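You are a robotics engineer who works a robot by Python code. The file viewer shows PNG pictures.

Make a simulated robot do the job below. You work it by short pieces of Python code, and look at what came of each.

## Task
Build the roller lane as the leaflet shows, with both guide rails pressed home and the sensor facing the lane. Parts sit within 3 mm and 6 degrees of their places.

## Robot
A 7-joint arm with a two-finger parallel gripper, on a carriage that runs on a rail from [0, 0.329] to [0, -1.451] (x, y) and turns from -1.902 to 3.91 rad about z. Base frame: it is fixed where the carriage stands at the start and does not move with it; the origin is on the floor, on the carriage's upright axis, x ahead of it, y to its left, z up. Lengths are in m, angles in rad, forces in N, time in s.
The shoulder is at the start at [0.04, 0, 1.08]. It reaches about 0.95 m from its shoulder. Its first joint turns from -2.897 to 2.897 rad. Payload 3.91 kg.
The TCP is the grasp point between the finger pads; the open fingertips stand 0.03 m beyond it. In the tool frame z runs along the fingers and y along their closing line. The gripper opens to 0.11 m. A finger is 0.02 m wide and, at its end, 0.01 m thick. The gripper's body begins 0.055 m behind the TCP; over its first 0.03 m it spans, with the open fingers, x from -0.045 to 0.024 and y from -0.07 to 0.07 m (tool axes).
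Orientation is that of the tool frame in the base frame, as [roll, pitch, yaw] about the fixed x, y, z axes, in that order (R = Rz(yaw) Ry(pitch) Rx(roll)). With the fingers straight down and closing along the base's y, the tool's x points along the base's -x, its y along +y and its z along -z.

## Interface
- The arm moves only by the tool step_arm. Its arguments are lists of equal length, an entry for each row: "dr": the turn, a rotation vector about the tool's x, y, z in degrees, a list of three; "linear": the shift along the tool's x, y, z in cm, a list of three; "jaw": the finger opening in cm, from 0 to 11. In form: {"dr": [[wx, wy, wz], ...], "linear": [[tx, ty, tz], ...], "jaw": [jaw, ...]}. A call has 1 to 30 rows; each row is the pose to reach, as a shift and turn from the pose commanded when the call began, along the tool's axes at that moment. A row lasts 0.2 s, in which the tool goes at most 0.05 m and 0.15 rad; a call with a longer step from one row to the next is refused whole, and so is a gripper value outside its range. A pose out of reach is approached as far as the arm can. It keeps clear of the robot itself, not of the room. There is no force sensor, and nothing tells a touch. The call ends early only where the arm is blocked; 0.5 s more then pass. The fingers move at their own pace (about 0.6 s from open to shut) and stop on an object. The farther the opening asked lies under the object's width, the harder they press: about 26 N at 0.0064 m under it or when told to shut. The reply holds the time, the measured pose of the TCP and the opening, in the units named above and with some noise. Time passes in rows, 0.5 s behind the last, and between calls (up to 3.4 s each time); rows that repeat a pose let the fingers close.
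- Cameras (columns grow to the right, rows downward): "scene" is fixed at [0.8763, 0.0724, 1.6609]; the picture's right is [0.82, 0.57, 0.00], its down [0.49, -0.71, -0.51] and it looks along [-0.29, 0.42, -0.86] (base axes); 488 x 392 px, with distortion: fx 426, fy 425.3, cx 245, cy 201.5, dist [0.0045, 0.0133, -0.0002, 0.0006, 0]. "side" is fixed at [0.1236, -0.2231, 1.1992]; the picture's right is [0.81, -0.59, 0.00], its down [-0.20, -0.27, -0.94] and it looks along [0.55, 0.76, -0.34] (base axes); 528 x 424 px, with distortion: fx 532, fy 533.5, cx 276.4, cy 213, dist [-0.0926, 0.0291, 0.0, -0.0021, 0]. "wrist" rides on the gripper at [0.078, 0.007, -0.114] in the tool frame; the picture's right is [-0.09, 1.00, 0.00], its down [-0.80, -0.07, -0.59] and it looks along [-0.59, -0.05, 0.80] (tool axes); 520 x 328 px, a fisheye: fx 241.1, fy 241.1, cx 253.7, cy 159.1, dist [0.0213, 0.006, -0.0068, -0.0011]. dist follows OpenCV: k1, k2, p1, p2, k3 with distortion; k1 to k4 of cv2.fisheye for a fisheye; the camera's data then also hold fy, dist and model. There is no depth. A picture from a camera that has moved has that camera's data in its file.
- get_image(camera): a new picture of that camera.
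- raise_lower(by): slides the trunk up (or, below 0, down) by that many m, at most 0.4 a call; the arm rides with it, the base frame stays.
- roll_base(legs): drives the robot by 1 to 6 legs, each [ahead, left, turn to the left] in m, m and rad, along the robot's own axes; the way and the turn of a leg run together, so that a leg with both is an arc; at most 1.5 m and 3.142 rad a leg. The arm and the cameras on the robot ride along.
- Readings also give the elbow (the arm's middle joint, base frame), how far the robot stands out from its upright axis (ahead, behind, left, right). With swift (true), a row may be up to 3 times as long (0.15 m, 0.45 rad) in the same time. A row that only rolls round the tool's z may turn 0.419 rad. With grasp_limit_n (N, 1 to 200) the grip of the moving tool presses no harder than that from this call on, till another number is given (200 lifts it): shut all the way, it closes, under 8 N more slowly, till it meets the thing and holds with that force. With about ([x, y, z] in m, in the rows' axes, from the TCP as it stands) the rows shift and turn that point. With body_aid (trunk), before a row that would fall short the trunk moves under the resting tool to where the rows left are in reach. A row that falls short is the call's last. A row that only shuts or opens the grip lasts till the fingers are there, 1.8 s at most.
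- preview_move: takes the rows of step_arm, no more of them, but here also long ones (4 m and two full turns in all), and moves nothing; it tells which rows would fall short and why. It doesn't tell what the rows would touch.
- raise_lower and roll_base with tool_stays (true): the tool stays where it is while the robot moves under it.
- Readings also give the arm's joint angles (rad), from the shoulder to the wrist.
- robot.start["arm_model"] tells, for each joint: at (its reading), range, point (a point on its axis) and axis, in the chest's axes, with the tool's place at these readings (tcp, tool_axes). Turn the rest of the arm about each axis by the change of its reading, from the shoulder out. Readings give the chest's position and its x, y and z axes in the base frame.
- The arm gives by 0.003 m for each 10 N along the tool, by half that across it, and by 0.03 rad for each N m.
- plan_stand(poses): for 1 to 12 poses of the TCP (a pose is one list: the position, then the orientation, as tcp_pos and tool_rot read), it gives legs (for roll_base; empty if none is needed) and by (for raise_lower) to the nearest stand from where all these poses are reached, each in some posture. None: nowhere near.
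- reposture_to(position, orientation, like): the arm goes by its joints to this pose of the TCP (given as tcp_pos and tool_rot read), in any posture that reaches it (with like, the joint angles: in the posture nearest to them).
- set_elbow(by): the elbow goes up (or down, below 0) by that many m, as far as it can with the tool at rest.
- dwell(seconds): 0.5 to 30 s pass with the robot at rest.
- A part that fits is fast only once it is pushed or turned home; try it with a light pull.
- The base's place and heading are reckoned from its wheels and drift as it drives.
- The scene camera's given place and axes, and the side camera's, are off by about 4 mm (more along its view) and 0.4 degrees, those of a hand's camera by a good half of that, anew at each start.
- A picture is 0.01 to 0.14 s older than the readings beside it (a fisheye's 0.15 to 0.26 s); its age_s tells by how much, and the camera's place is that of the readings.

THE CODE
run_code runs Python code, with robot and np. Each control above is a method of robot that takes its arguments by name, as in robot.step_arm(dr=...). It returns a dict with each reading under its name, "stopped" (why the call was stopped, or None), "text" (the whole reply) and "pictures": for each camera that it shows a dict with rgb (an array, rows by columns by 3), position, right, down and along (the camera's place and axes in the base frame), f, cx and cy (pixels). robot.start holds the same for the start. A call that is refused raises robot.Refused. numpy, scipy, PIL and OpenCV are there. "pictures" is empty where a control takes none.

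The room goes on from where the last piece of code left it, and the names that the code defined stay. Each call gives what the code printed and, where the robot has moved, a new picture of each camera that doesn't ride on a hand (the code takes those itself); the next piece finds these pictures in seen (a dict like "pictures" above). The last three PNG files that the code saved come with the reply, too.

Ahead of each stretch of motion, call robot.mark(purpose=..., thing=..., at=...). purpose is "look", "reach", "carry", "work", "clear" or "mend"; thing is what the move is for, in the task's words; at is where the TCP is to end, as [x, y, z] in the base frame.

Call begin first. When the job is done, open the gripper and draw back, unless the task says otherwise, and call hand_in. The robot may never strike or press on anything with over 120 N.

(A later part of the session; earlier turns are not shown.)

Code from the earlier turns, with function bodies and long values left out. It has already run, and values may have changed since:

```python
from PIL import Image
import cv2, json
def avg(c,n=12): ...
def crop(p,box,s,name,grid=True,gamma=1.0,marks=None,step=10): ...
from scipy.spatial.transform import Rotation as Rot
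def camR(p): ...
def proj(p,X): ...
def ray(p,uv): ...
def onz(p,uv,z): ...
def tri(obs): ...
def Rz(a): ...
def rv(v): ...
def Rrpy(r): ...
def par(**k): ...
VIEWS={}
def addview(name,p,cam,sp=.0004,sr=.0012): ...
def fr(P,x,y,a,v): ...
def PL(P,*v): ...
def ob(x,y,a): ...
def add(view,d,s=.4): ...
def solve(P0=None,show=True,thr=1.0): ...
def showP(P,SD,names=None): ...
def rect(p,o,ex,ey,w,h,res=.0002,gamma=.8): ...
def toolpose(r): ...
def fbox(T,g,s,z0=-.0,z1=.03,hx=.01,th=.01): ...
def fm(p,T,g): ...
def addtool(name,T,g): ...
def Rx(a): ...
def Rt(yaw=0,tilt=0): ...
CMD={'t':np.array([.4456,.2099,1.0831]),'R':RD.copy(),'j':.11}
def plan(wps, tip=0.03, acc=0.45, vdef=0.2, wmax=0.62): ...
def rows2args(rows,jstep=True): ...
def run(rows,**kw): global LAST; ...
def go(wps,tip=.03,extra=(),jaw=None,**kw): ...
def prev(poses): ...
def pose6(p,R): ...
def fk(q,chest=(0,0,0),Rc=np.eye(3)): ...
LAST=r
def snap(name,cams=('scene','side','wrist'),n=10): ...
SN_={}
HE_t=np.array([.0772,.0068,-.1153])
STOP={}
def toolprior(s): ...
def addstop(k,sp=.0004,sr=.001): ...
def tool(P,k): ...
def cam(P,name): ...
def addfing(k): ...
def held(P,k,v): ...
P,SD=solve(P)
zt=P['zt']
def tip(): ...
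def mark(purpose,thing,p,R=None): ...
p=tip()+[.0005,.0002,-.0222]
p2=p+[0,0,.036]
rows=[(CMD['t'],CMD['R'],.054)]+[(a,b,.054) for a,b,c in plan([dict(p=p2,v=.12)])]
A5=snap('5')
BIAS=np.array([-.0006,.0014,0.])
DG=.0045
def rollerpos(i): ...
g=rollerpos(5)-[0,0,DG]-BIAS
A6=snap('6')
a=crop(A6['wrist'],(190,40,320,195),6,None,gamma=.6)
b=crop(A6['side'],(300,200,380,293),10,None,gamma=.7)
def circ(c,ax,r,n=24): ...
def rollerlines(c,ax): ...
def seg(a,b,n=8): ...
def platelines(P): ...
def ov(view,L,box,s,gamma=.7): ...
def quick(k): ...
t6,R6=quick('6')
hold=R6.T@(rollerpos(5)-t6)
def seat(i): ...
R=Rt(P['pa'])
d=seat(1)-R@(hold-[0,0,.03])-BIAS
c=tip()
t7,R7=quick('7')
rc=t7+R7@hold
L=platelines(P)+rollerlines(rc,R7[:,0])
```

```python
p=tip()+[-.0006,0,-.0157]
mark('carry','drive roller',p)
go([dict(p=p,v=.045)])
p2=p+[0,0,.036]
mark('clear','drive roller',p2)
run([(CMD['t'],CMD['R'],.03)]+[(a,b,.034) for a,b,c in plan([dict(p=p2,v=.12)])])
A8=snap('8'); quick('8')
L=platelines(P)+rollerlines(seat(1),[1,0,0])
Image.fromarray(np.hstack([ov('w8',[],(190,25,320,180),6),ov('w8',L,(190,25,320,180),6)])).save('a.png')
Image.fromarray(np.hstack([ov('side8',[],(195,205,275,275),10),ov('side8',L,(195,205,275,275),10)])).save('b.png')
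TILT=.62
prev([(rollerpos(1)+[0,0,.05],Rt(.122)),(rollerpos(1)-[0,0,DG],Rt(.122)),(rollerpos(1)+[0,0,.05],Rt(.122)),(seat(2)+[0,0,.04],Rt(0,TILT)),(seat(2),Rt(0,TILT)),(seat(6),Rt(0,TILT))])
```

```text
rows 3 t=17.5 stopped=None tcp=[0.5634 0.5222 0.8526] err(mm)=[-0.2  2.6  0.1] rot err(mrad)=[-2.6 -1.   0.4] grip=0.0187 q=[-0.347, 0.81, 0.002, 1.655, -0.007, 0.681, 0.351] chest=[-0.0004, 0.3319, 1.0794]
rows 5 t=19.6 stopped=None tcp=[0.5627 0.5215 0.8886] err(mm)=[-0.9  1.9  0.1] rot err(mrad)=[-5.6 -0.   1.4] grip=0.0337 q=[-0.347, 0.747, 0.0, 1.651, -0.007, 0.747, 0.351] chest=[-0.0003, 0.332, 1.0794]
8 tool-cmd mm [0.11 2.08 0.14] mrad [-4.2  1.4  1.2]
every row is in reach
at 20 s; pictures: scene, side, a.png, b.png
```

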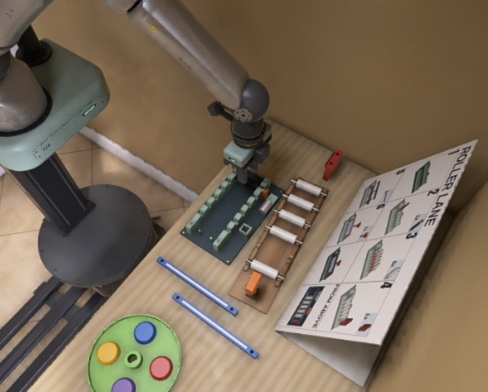

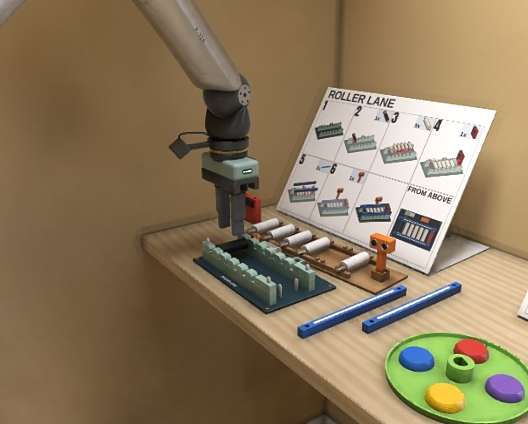

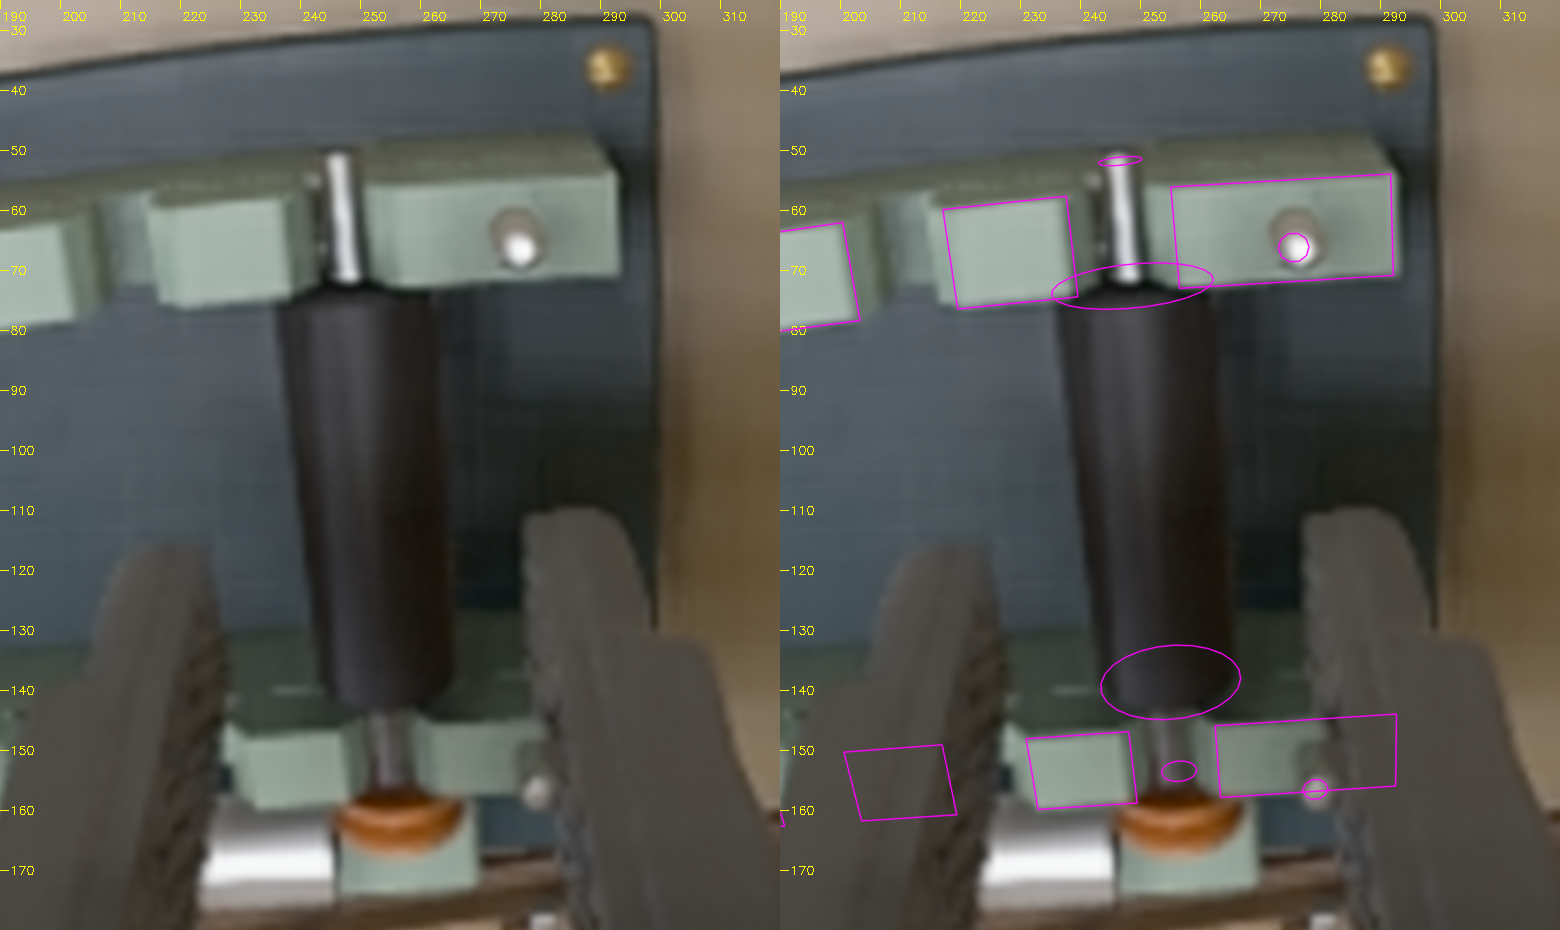

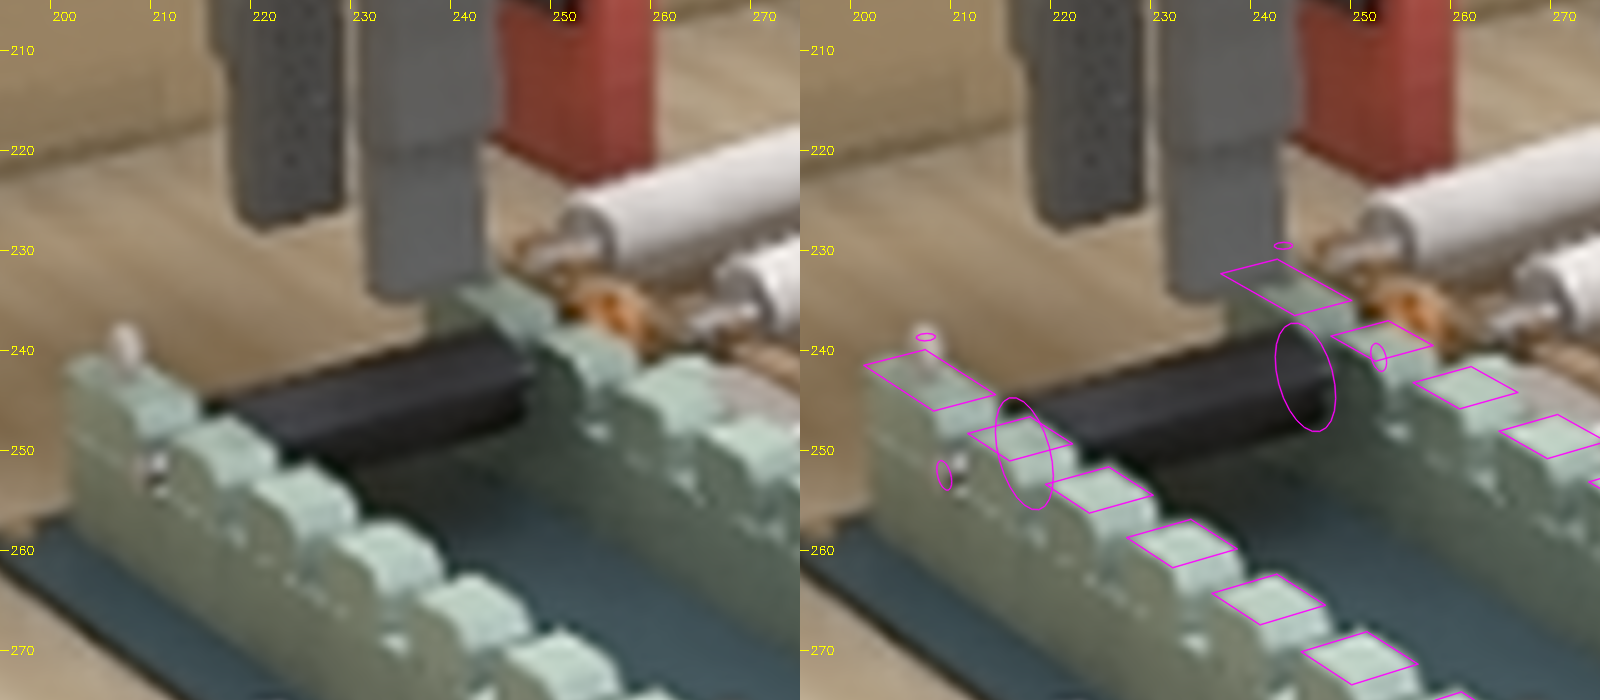

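```python
DG=.0040
NK=[8]
def nk(): NK[0]+=1; return str(NK[0])
def pick_roller(i,hz=.062):
    g=rollerpos(i)-[0,0,DG]-np.array([-.0009,.0013,-.0004])
    mark('reach','white roller',g,Rt(.122))
    go([dict(p=[g[0],g[1],zt+hz],R=Rt(.122),j=.034,b=.028),dict(p=g+[0,0,.02],j=.034,b=.004),dict(p=g,v=.07)],extra=[.012])
    k=nk(); snap(k,n=4); t,R=quick(k); hold=R.T@(rollerpos(i)-t); print('roller in hand',hold*1000); hold[1]=0
    assert .0175<LAST['grip_width']<.0205
    return hold
def seat(i): return PL(P,0,.0726-(i-1)*.0261,.0277)
def carry_roller(n,hold,B=np.array([0,.0016,0])):
    R=Rt(P['pa'],TILT); d=seat(n)-R@[hold[0],0,0]-B; c=CMD['t']+CMD['R']@[0,0,hold[2]]
    robot.mark(purpose='carry',thing='white roller',at=list(d-R@[0,0,hold[2]]))
    go([dict(p=[c[0],c[1],zt+.07],b=.03,v=.14),dict(p=[d[0],d[1],zt+.07],R=R,b=.022),dict(p=d+[0,0,.016],v=.1)],tip=hold[2])
    k=nk(); snap(k); t,R=quick(k); rc=t+R@hold; print('roller - seat',(rc-seat(n))*1000)
    L=platelines(P)+rollerlines(rc,R[:,0])
    Image.fromarray(np.hstack([ov('w'+k,[],(190,40,320,195),6),ov('w'+k,L,(190,40,320,195),6)])).save('a.png')
    u,v=proj(cam(P,'side'+k),seat(n))[0]; box=(int(u)-38,int(v)-42,int(u)+42,int(v)+28)
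    Image.fromarray(np.hstack([ov('side'+k,[],box,10),ov('side'+k,L,box,10)])).save('b.png')
    return rc-seat(n)
hold=pick_roller(1)
off=carry_roller(2,hold)
```

```text
rows 9 t=22.3 stopped=None tcp=[0.6869 0.5939 0.8421] err(mm)=[-1.   0.2 -0.8] rot err(mrad)=[-0.6 -0.1  2.6] grip=0.0187 q=[-0.372, 1.178, 0.03, 0.902, -0.031, 1.061, 0.276] chest=[-0.0003, 0.332, 1.0794]
9 tool-cmd mm [-0.87  0.33 -0.39] mrad [0.8 0.1 2.1]
roller in hand [-0.0882  0.9437 26.006 ]
rows 10 t=24.7 stopped=None tcp=[0.5632 0.479  0.8661] err(mm)=[-1.   1.1  1.3] rot err(mrad)=[-2.4 -1.   1.4] grip=0.0187 q=[0.328, 0.88, 0.513, 1.775, 0.424, 0.588, -0.344] chest=[-0.0002, 0.332, 1.0794]
10 tool-cmd mm [-0.85  1.68  0.52] mrad [-1.5 -0.3 -0.1]
roller - seat [-0.8451  0.0501 16.4971]
at 25 s; pictures: scene, side, a.png, b.png
```

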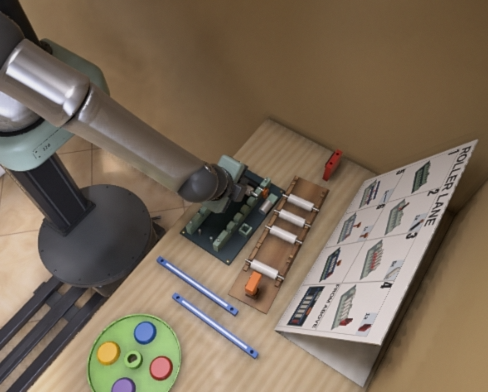

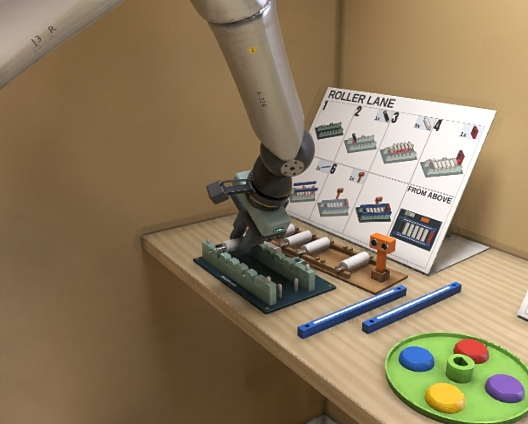

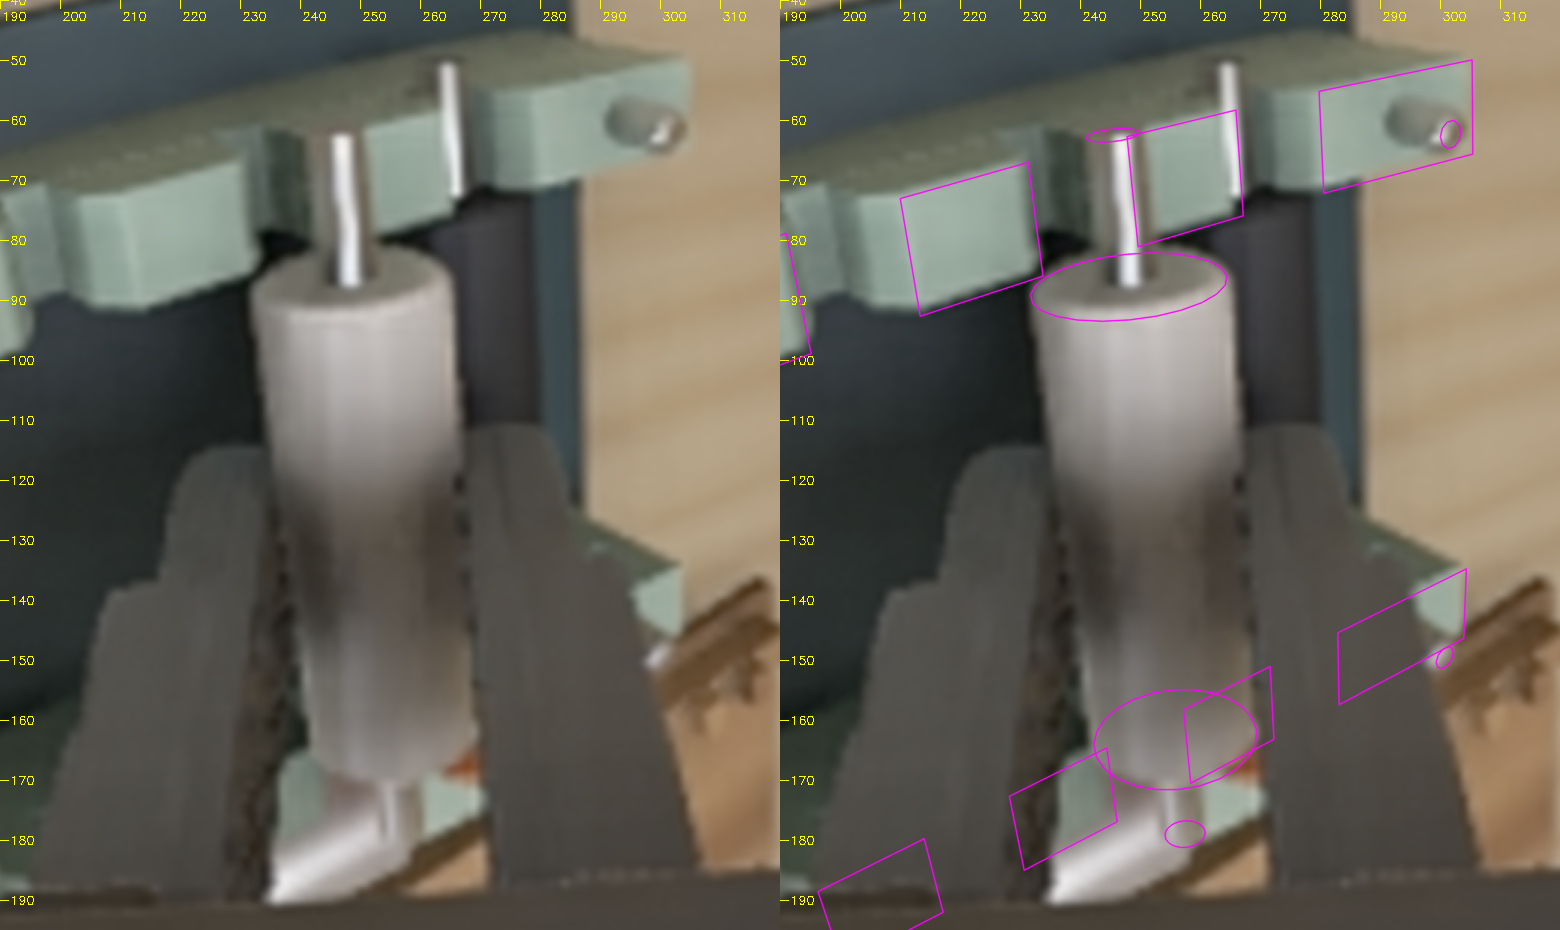

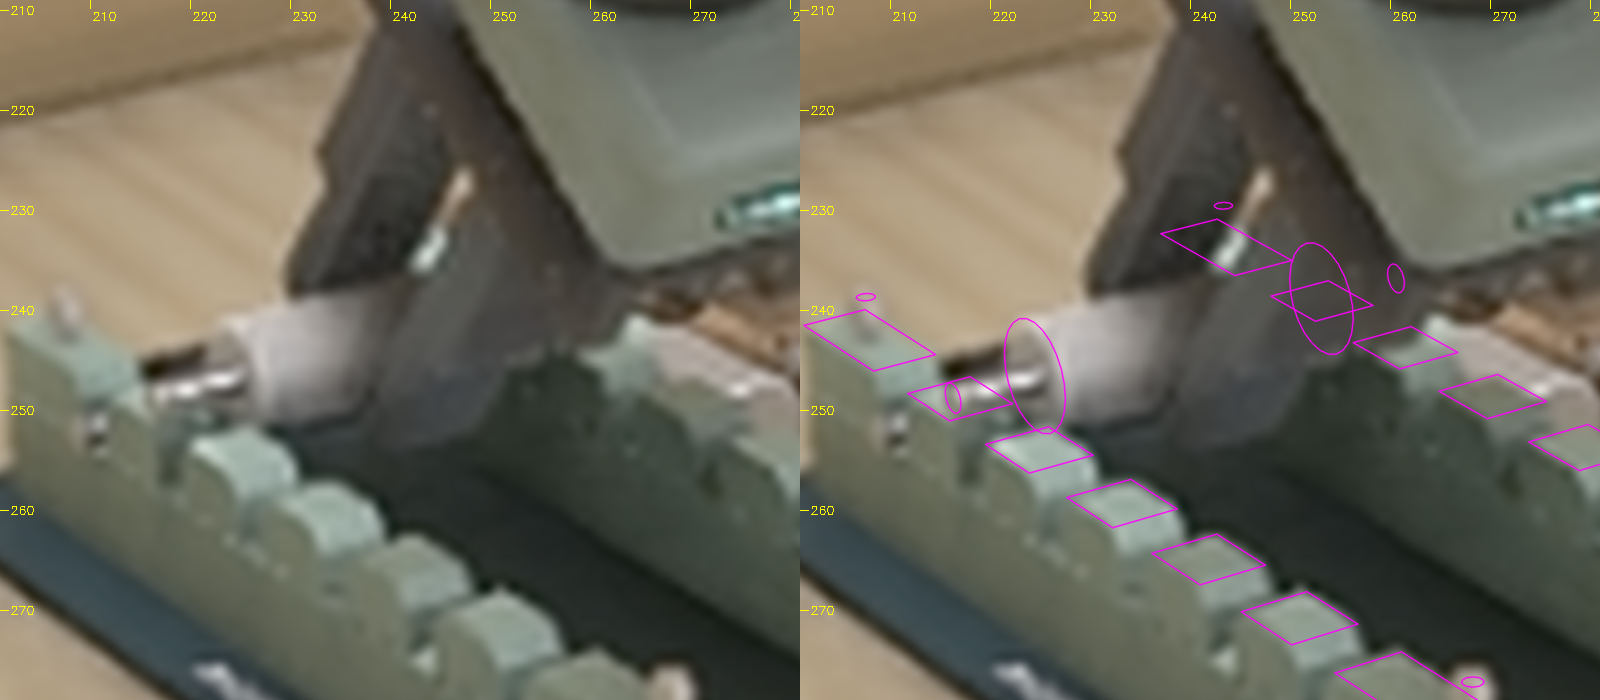

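```python
for k in ('7','8','10'): addstop(k)
add('w10',dict(P3=(300.3,61.8),P4=(299.3,149.5),Wmmpt=(304.8,50),Wmppt=(304.7,65.3),Wpmpt=(303.5,134.5),n2mmm=(230.5,66.7),n2mpm=(232.8,85.3),n3mpp=(213.3,91.8),n3mmp=(210,72.8),n1mmp=(278.5,55.2),n1mpp=(279.2,71.5)),.5)
add('w7',dict(P3=(280,74.3),Wmmpt=(298,59.7),Wmppt=(298.5,78.5),n1mmp=(256,62),n1mpp=(257.2,80.8),n1mmm=(235.3,64),n1mpm=(236.8,82.5)),.45)
add('w8',dict(P3=(276.7,66.5),P4=(279.3,157.2),S4=(291.3,36.3),Wmmpt=(292.8,53.7),Wmppt=(293.3,70.8),n1mmm=(237.2,57.8),n1mpm=(238.8,74.7),n1mmp=(255.3,56),n1mpp=(256.7,73),n1pmm=(247.7,146.8),n1ppm=(248.5,158.8)),.45)
P,SD=solve(P); showP(P,SD,[n for n in P if n[:5]=='wrist']+'zt px py pa hw n0 npit pl wx'.split()); zt=P['zt']
t,R=tool(P,'10'); print((t+R@hold-seat(2))*1000,Rot.from_matrix(R@CMD['R'].T).as_rotvec()*1000)
ims=[]
for k in('7','10'):
    t,R=tool(P,k); im=rect(cam(P,'w'+k),t+R@[0,0,.0255],R[:,1],-R[:,0],(-.03,.03),(-.055,.055),.0001,.6)
    for y in(200,300,400): im[::6,y]=[255,0,255]
    ims.append(im)
Image.fromarray(np.hstack(ims)).save('a.png')
```

```text
rms 0.3035690468064135 [('side0', 'R4m', [-1.5, 0.2]), ('w0', 'F0mmi', [0.1, -1.2]), ('w2', 'Nmp', [-0.6, -1.0]), ('w2', 'R2m', [0.2, -1.0]), ('w3', 'Wpppt', [-1.1, -0.2]), ('w3', 'Wpmpb', [1.1, -0.6]), ('w3', 'n1ppp', [-1.1, -0.0])]
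wrist_t0=0.9±0.2; wrist_r0=-5.2±1.2; wrist_t1=-2.1±0.3; wrist_r1=1.7±1.1; wrist_t2=0.2±0.5; wrist_r2=-0.3±1.1; zt=799.5±0.6; px=564.4±0.3; py=448.4±0.2; pa=0.5±1.2; hw=37.3±0.3; n0=72.5±0.2; npit=26.1±0.1; pl=92.0±0.1; wx=37.0±0.1
[-0.847  -0.2039 17.5064] [-1.0693 -0.3035  0.2782]
at 25 s; pictures: a.png
```

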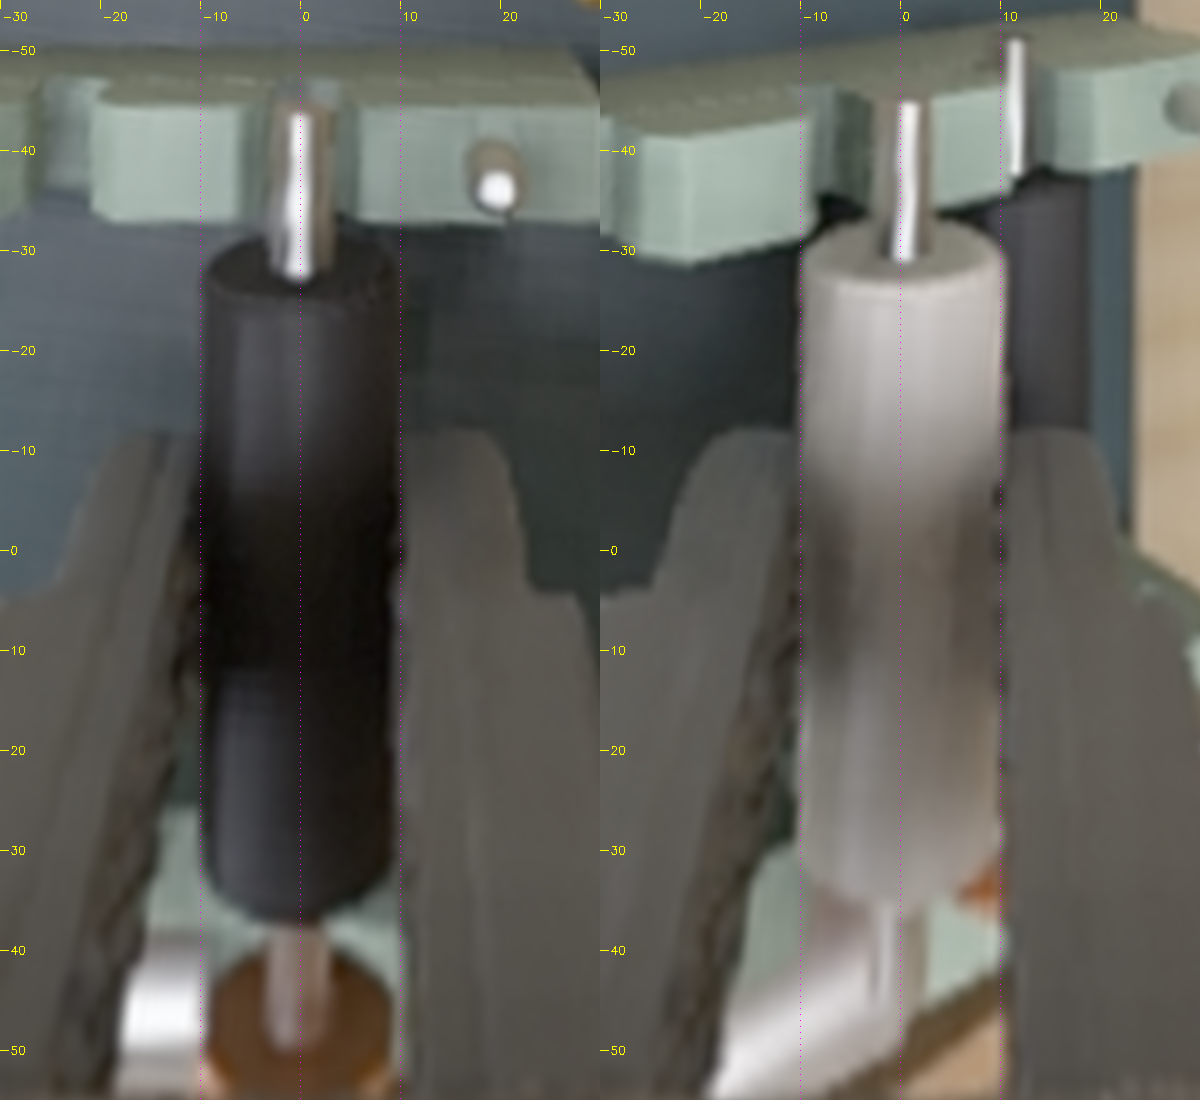

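```python
def set_roller(n,dv):
    p=tip()+dv
    mark('carry','white roller',p)
    go([dict(p=p,v=.045)])
    z=CMD['R'][:,2]; p1=p-z*.02; p2=p1+[0,-.004,.022]
    mark('clear','white roller',p2)
    run([(CMD['t'],CMD['R'],.028)]+[(a,b,.028) for a,b,c in plan([dict(p=p1,v=.09,b=.008),dict(p=p2,v=.14)])])
    k=nk(); snap(k); quick(k)
    L=platelines(P)+rollerlines(seat(n),[1,0,0])
    Image.fromarray(np.hstack([ov('w'+k,[],(170,25,300,180),6),ov('w'+k,L,(170,25,300,180),6)])).save('a.png')
    u,v=proj(cam(P,'side'+k),seat(n))[0]; box=(int(u)-38,int(v)-42,int(u)+42,int(v)+28)
    Image.fromarray(np.hstack([ov('side'+k,[],box,10),ov('side'+k,L,box,10)])).save('b.png')
def seat(i): return PL(P,0,P['n0']-(i-1)*P['npit'],.0283)
set_roller(2,np.array([.0008,.0001,-.0158]))
```

```text
rows 3 t=25.4 stopped=None tcp=[0.5641 0.4792 0.8492] err(mm)=[-0.9  1.2  0.2] rot err(mrad)=[-2.4 -3.   1.4] grip=0.0187 q=[0.326, 0.915, 0.511, 1.765, 0.419, 0.567, -0.36] chest=[-0.0004, 0.3321, 1.0794]
rows 5 t=27.1 stopped=None tcp=[0.565  0.462  0.8855] err(mm)=[-0.  -0.4 -1.8] rot err(mrad)=[ 0.6 -1.  -0.6] grip=0.0276 q=[0.36, 0.836, 0.515, 1.777, 0.419, 0.639, -0.344] chest=[-0.0003, 0.332, 1.0794]
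11 tool-cmd mm [-0.26  0.62 -2.1 ] mrad [-0.6 -1.7  0.1]
at 27 s; pictures: scene, side, a.png, b.png
```

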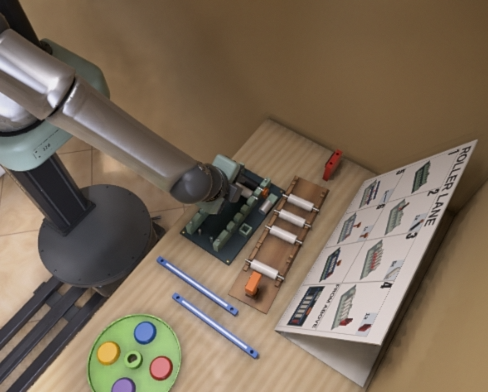

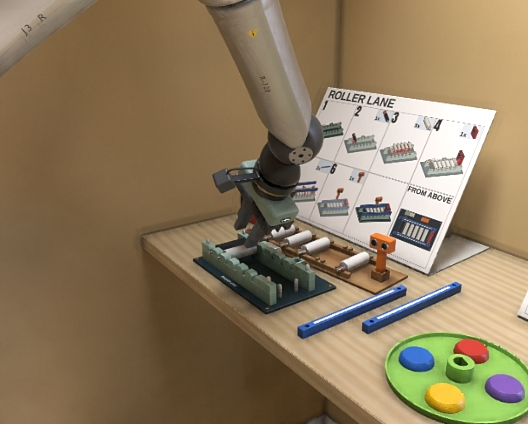

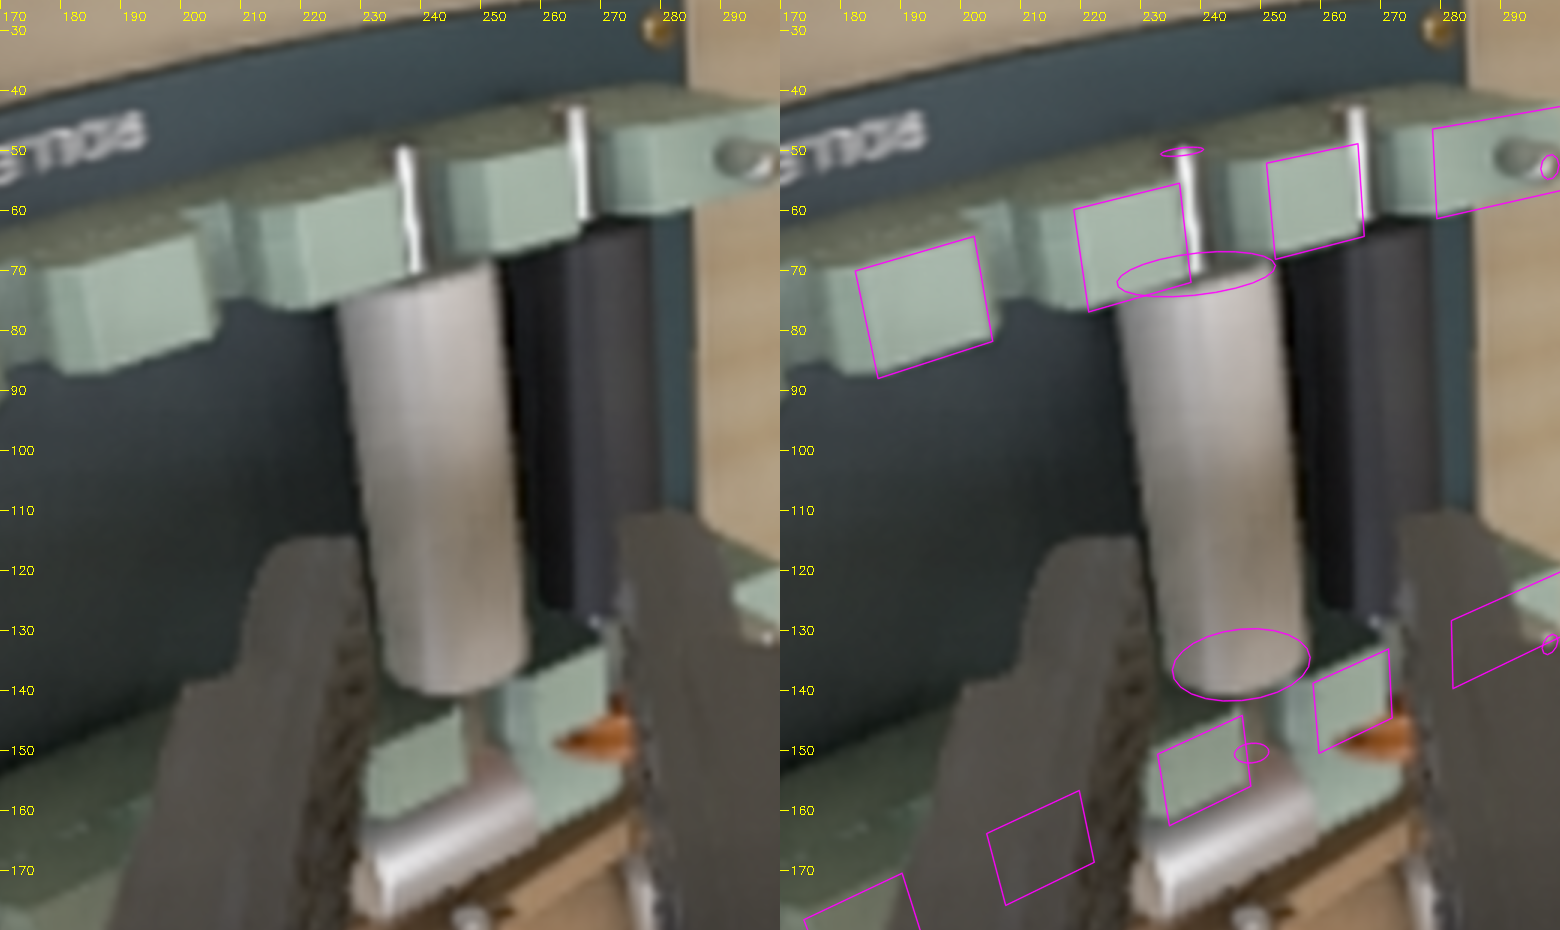

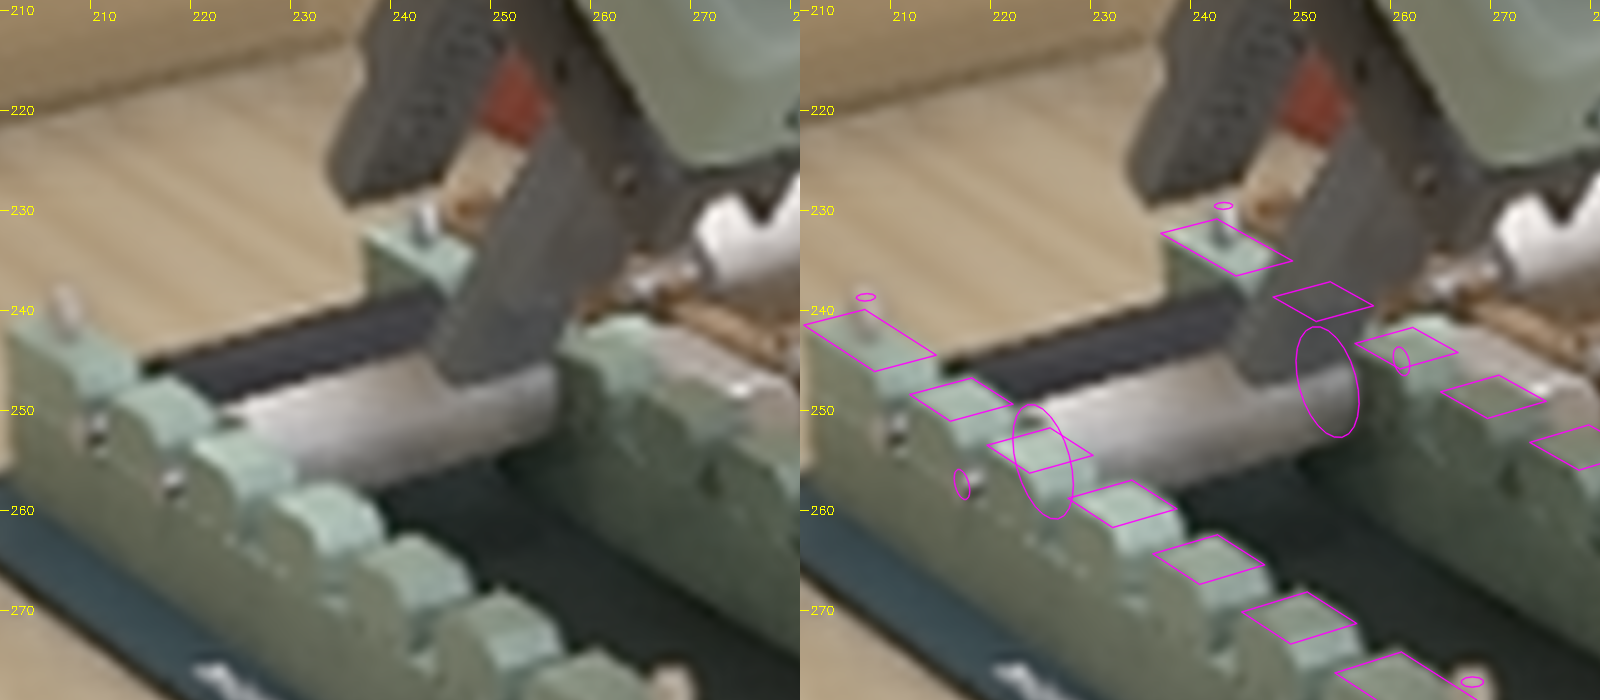

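```python
hold=pick_roller(2,hz=.067)
off=carry_roller(3,hold,B=np.array([-.0007,.0015,.0005]))
```

```text
rows 11 t=30.4 stopped=None tcp=[0.6937 0.5498 0.8421] err(mm)=[ 0.1  1.6 -0.5] rot err(mrad)=[-3.2 -3.4 -1.4] grip=0.0186 q=[-0.309, 1.145, 0.03, 0.972, -0.033, 1.023, 0.218] chest=[-0.0003, 0.3321, 1.0794]
12 tool-cmd mm [ 0.    2.28 -0.52] mrad [-1.2 -2.8 -0.8]
roller in hand [ 1.0809 -0.8269 25.8822]
rows 10 t=32.9 stopped=None tcp=[0.5644 0.4523 0.8648] err(mm)=[-1.8  0.2  0.4] rot err(mrad)=[-0.4  2.   2.1] grip=0.0186 q=[0.367, 0.878, 0.496, 1.766, 0.421, 0.627, -0.382] chest=[-0.0003, 0.3321, 1.0794]
13 tool-cmd mm [-0.78  0.74  0.21] mrad [-1.3  2.2  2. ]
roller - seat [-0.1595 -0.793  15.6947]
at 33 s; pictures: scene, side, a.png, b.png
```

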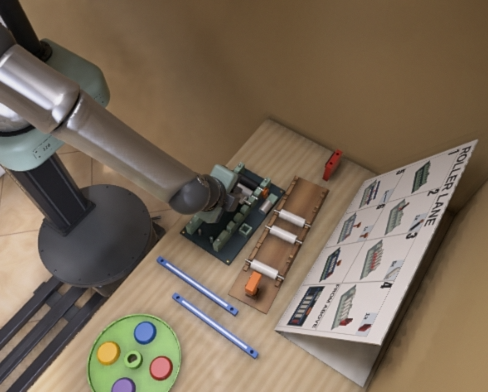

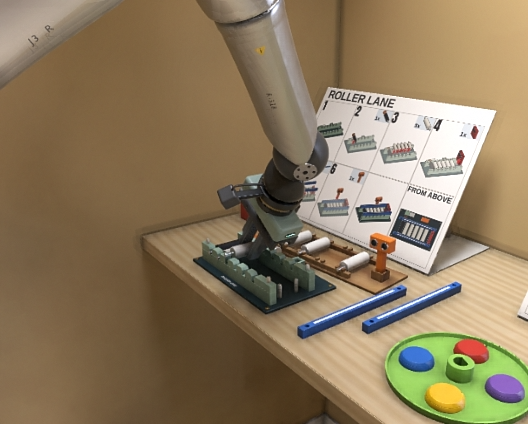

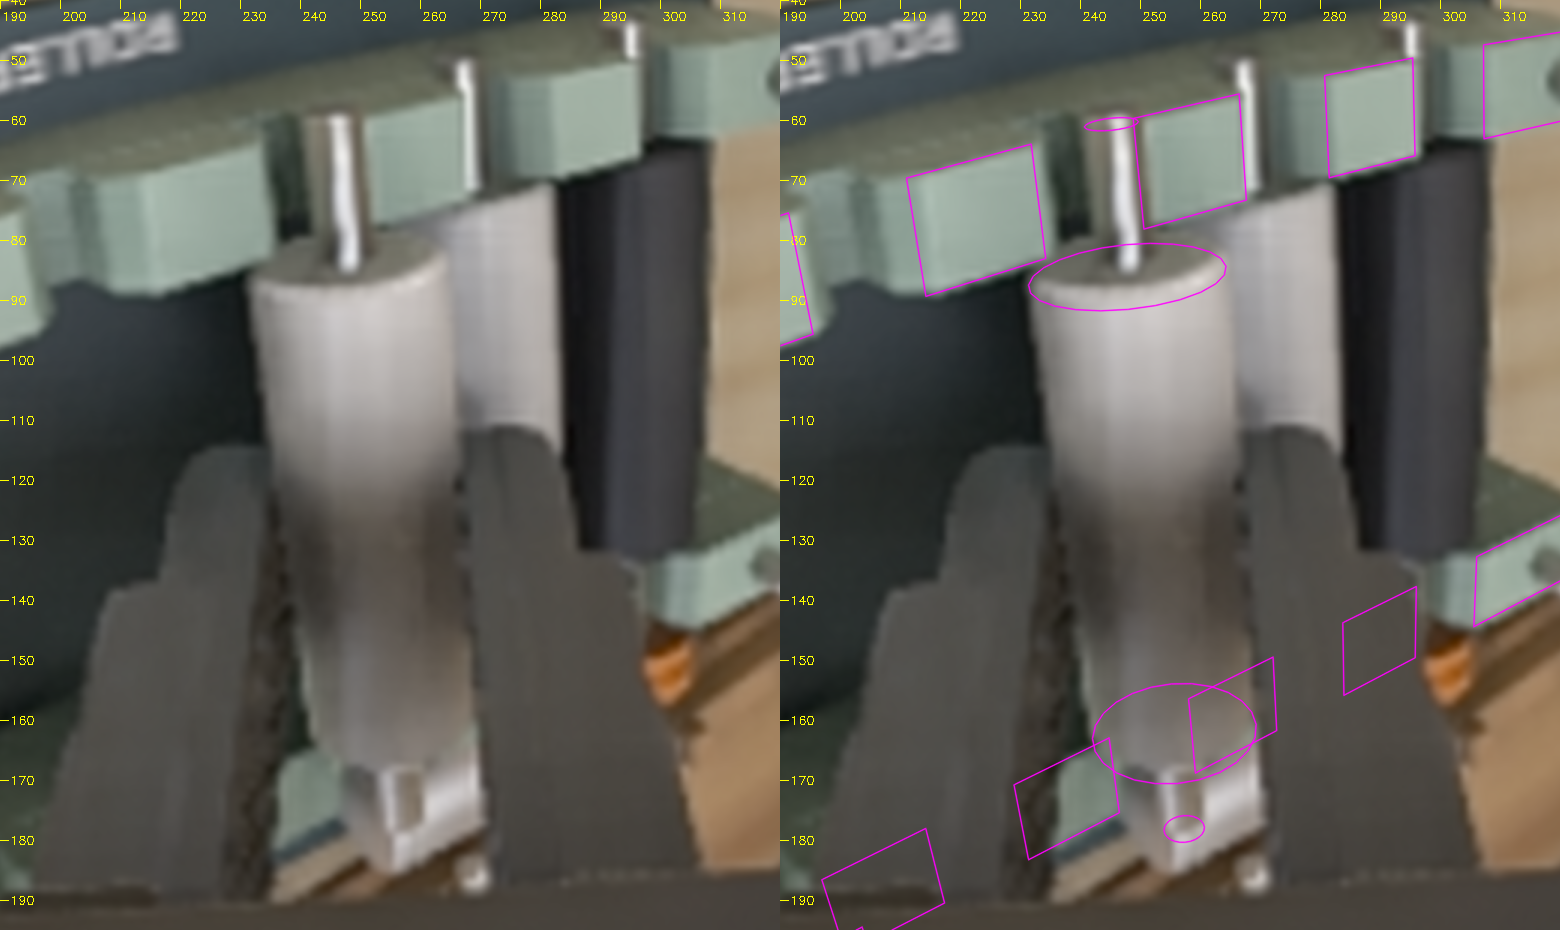

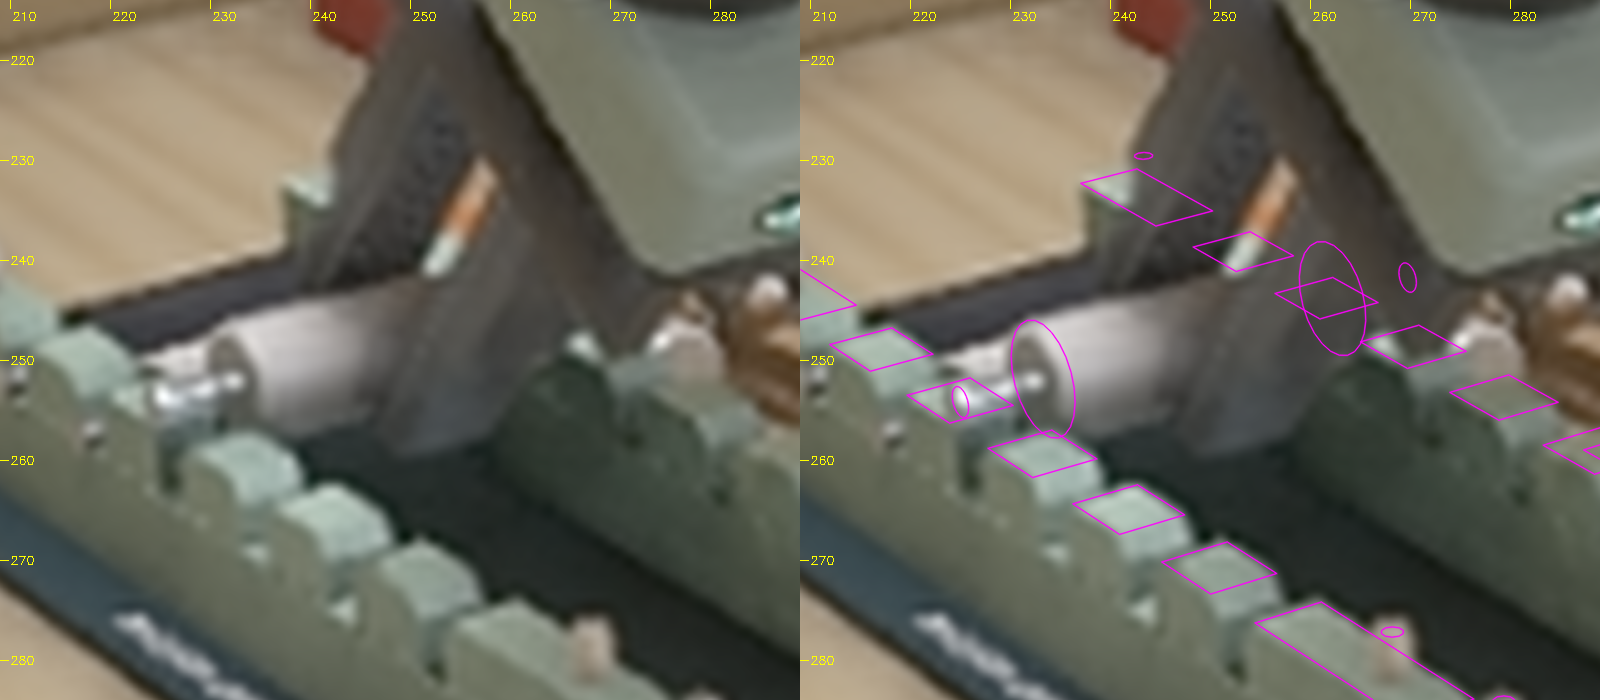

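```python
set_roller(3,np.array([.0009,.0009,-.0148]))
```

```text
rows 3 t=33.7 stopped=None tcp=[0.567  0.4531 0.8511] err(mm)=[-0.1  0.1  1.5] rot err(mrad)=[-0.4  2.   3.1] grip=0.0186 q=[0.361, 0.911, 0.492, 1.756, 0.417, 0.607, -0.393] chest=[-0.0005, 0.332, 1.0794]
rows 5 t=35.3 stopped=None tcp=[0.5665 0.4381 0.8879] err(mm)=[-0.6  0.7  0. ] rot err(mrad)=[-0.4 -0.   2.1] grip=0.0278 q=[0.394, 0.829, 0.497, 1.772, 0.419, 0.679, -0.377] chest=[-0.0003, 0.3321, 1.0794]
14 tool-cmd mm [-1.2   0.9   0.16] mrad [-1.   0.9  2.1]
at 35 s; pictures: scene, side, a.png, b.png
```

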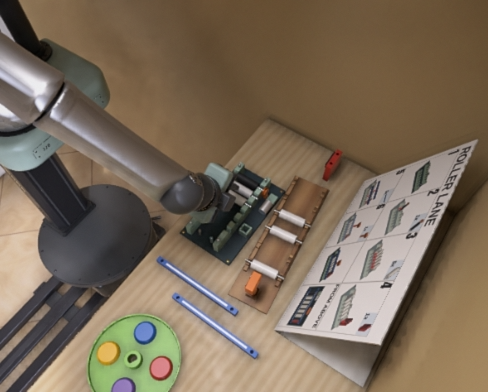

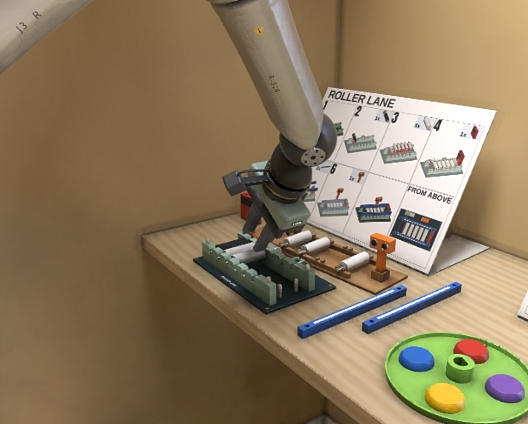

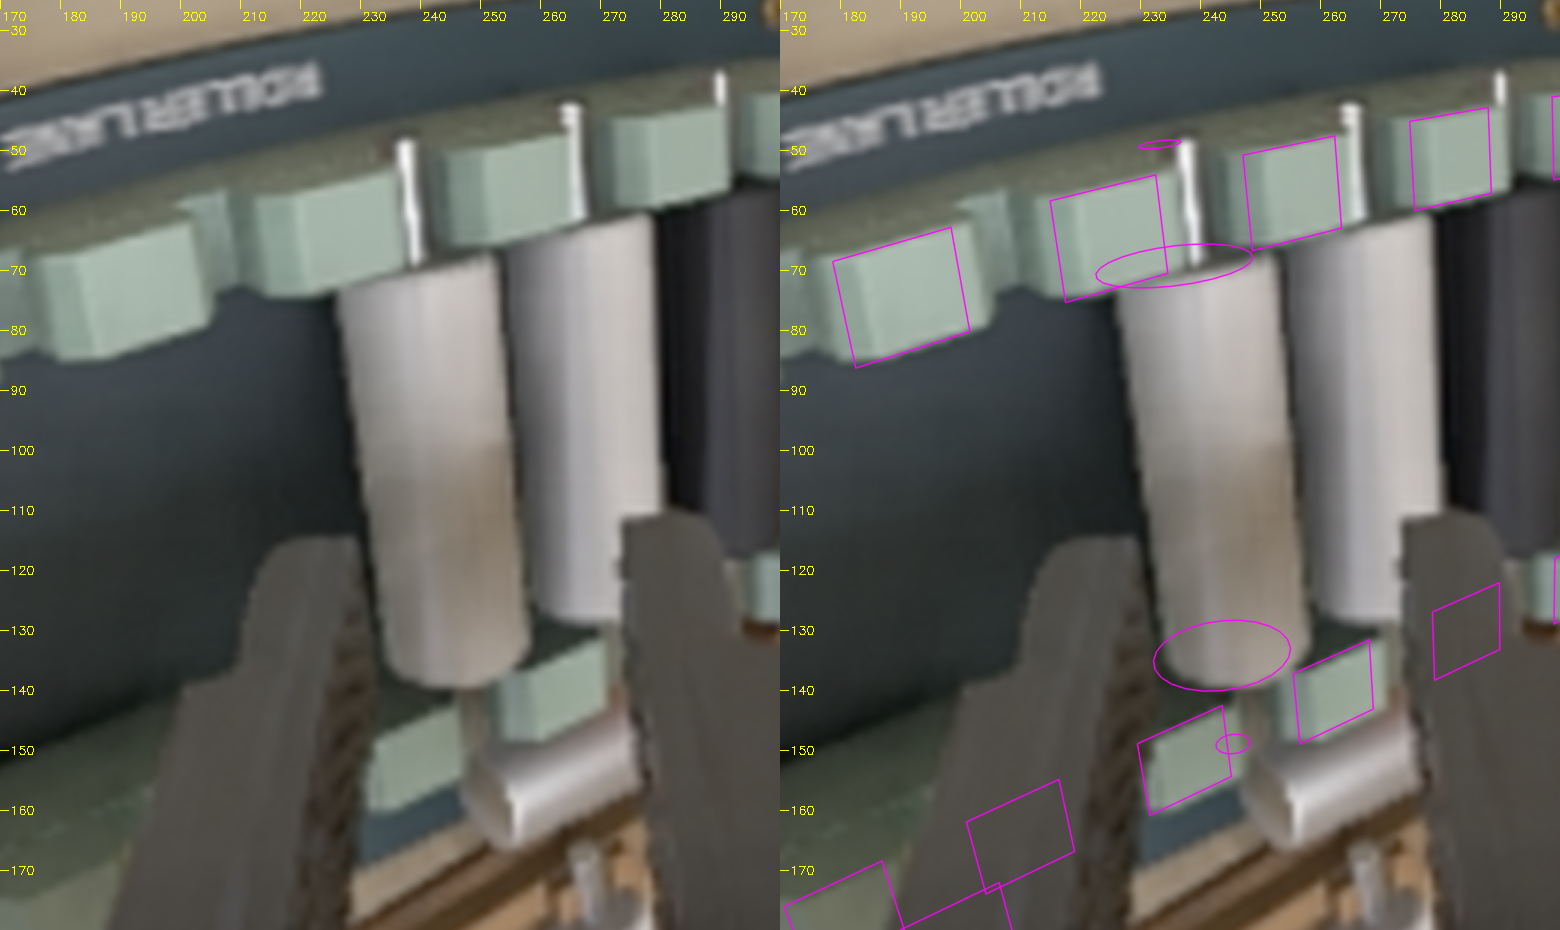

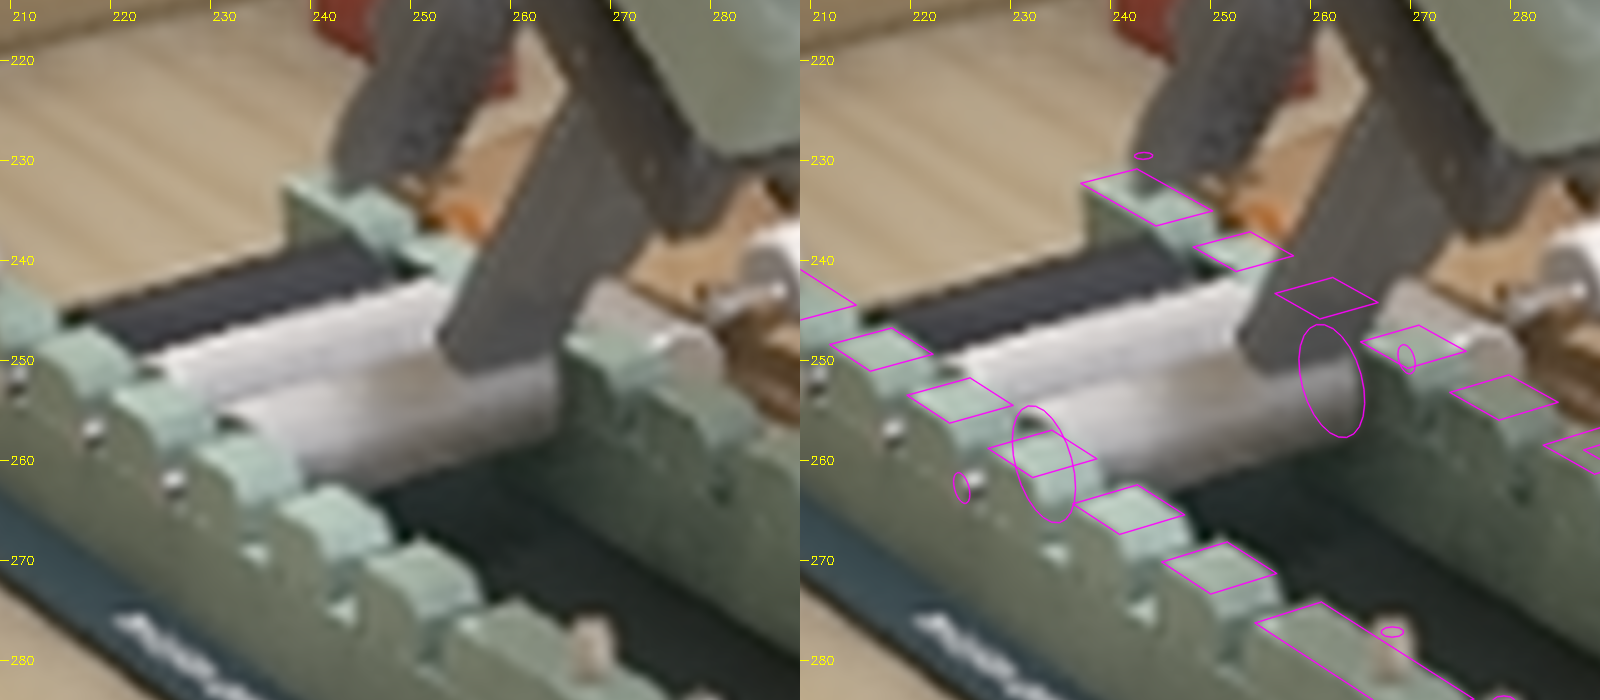

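```python
p_old=SN_['14']['pics']['wrist']; p_new=avg('wrist',6)
print(p_old['position'],p_new['position'],p_old['along'],p_new['along'],p_old['age_s'],p_new['age_s'])
print(cv2.phaseCorrelate(p_old['f32'][20:110,150:330].mean(2),p_new['f32'][20:110,150:330].mean(2)))
for k in ('10','11','13','14'):
    s=SN_[k]; r=s['r']; t,R=toolpose(r); w=s['pics']['wrist']; t2,R2,_=fk(r['joint angles'],np.array(r['chest position']),np.array(r['chest axes']).T)
    print(k,(t-s['cmd']['t'])*1000,(w['position']-R@HE_t-s['cmd']['t'])*1000,(t2-s['cmd']['t'])*1000)
ims=[]
for k in('11','14'):
    T=tool(P,k); u,v=proj(cam(P,'side'+k),T[0])[0]; box=(int(u)-40,int(v)-40,int(u)+40,int(v)+40)
    ims.append(ov('side'+k,[l for s in(-1,1) for l in fbox(T,STOP[k][2]+.002,s,z0=.005)],box,10))
Image.fromarray(np.hstack(ims)).save('a.png')
```

```text
[0.4888 0.3767 0.9863] [0.4888 0.3767 0.9863] [ 0.5904  0.4246 -0.6863] [ 0.5904  0.4246 -0.6863] 0.194 0.194
((-0.0030411279864068774, -0.00876806293634047), 1.0029253498847979)
10 [-1.0199  1.0886  1.2983] [-0.281   2.2121  0.3367] [-1.6616  1.8033 -0.6749]
11 [-0.0332 -0.3907 -1.7793] [-0.272   1.372  -2.6568] [-0.6967  1.1263 -1.6418]
13 [-1.7937  0.229   0.386 ] [0.251  1.5476 0.1156] [-0.8273  0.1257  0.0522]
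14 [-0.6     0.7497  0.0085] [-1.2595  0.9688  0.5922] [-2.2865  1.0419 -0.4143]
at 35 s; pictures: a.png
```

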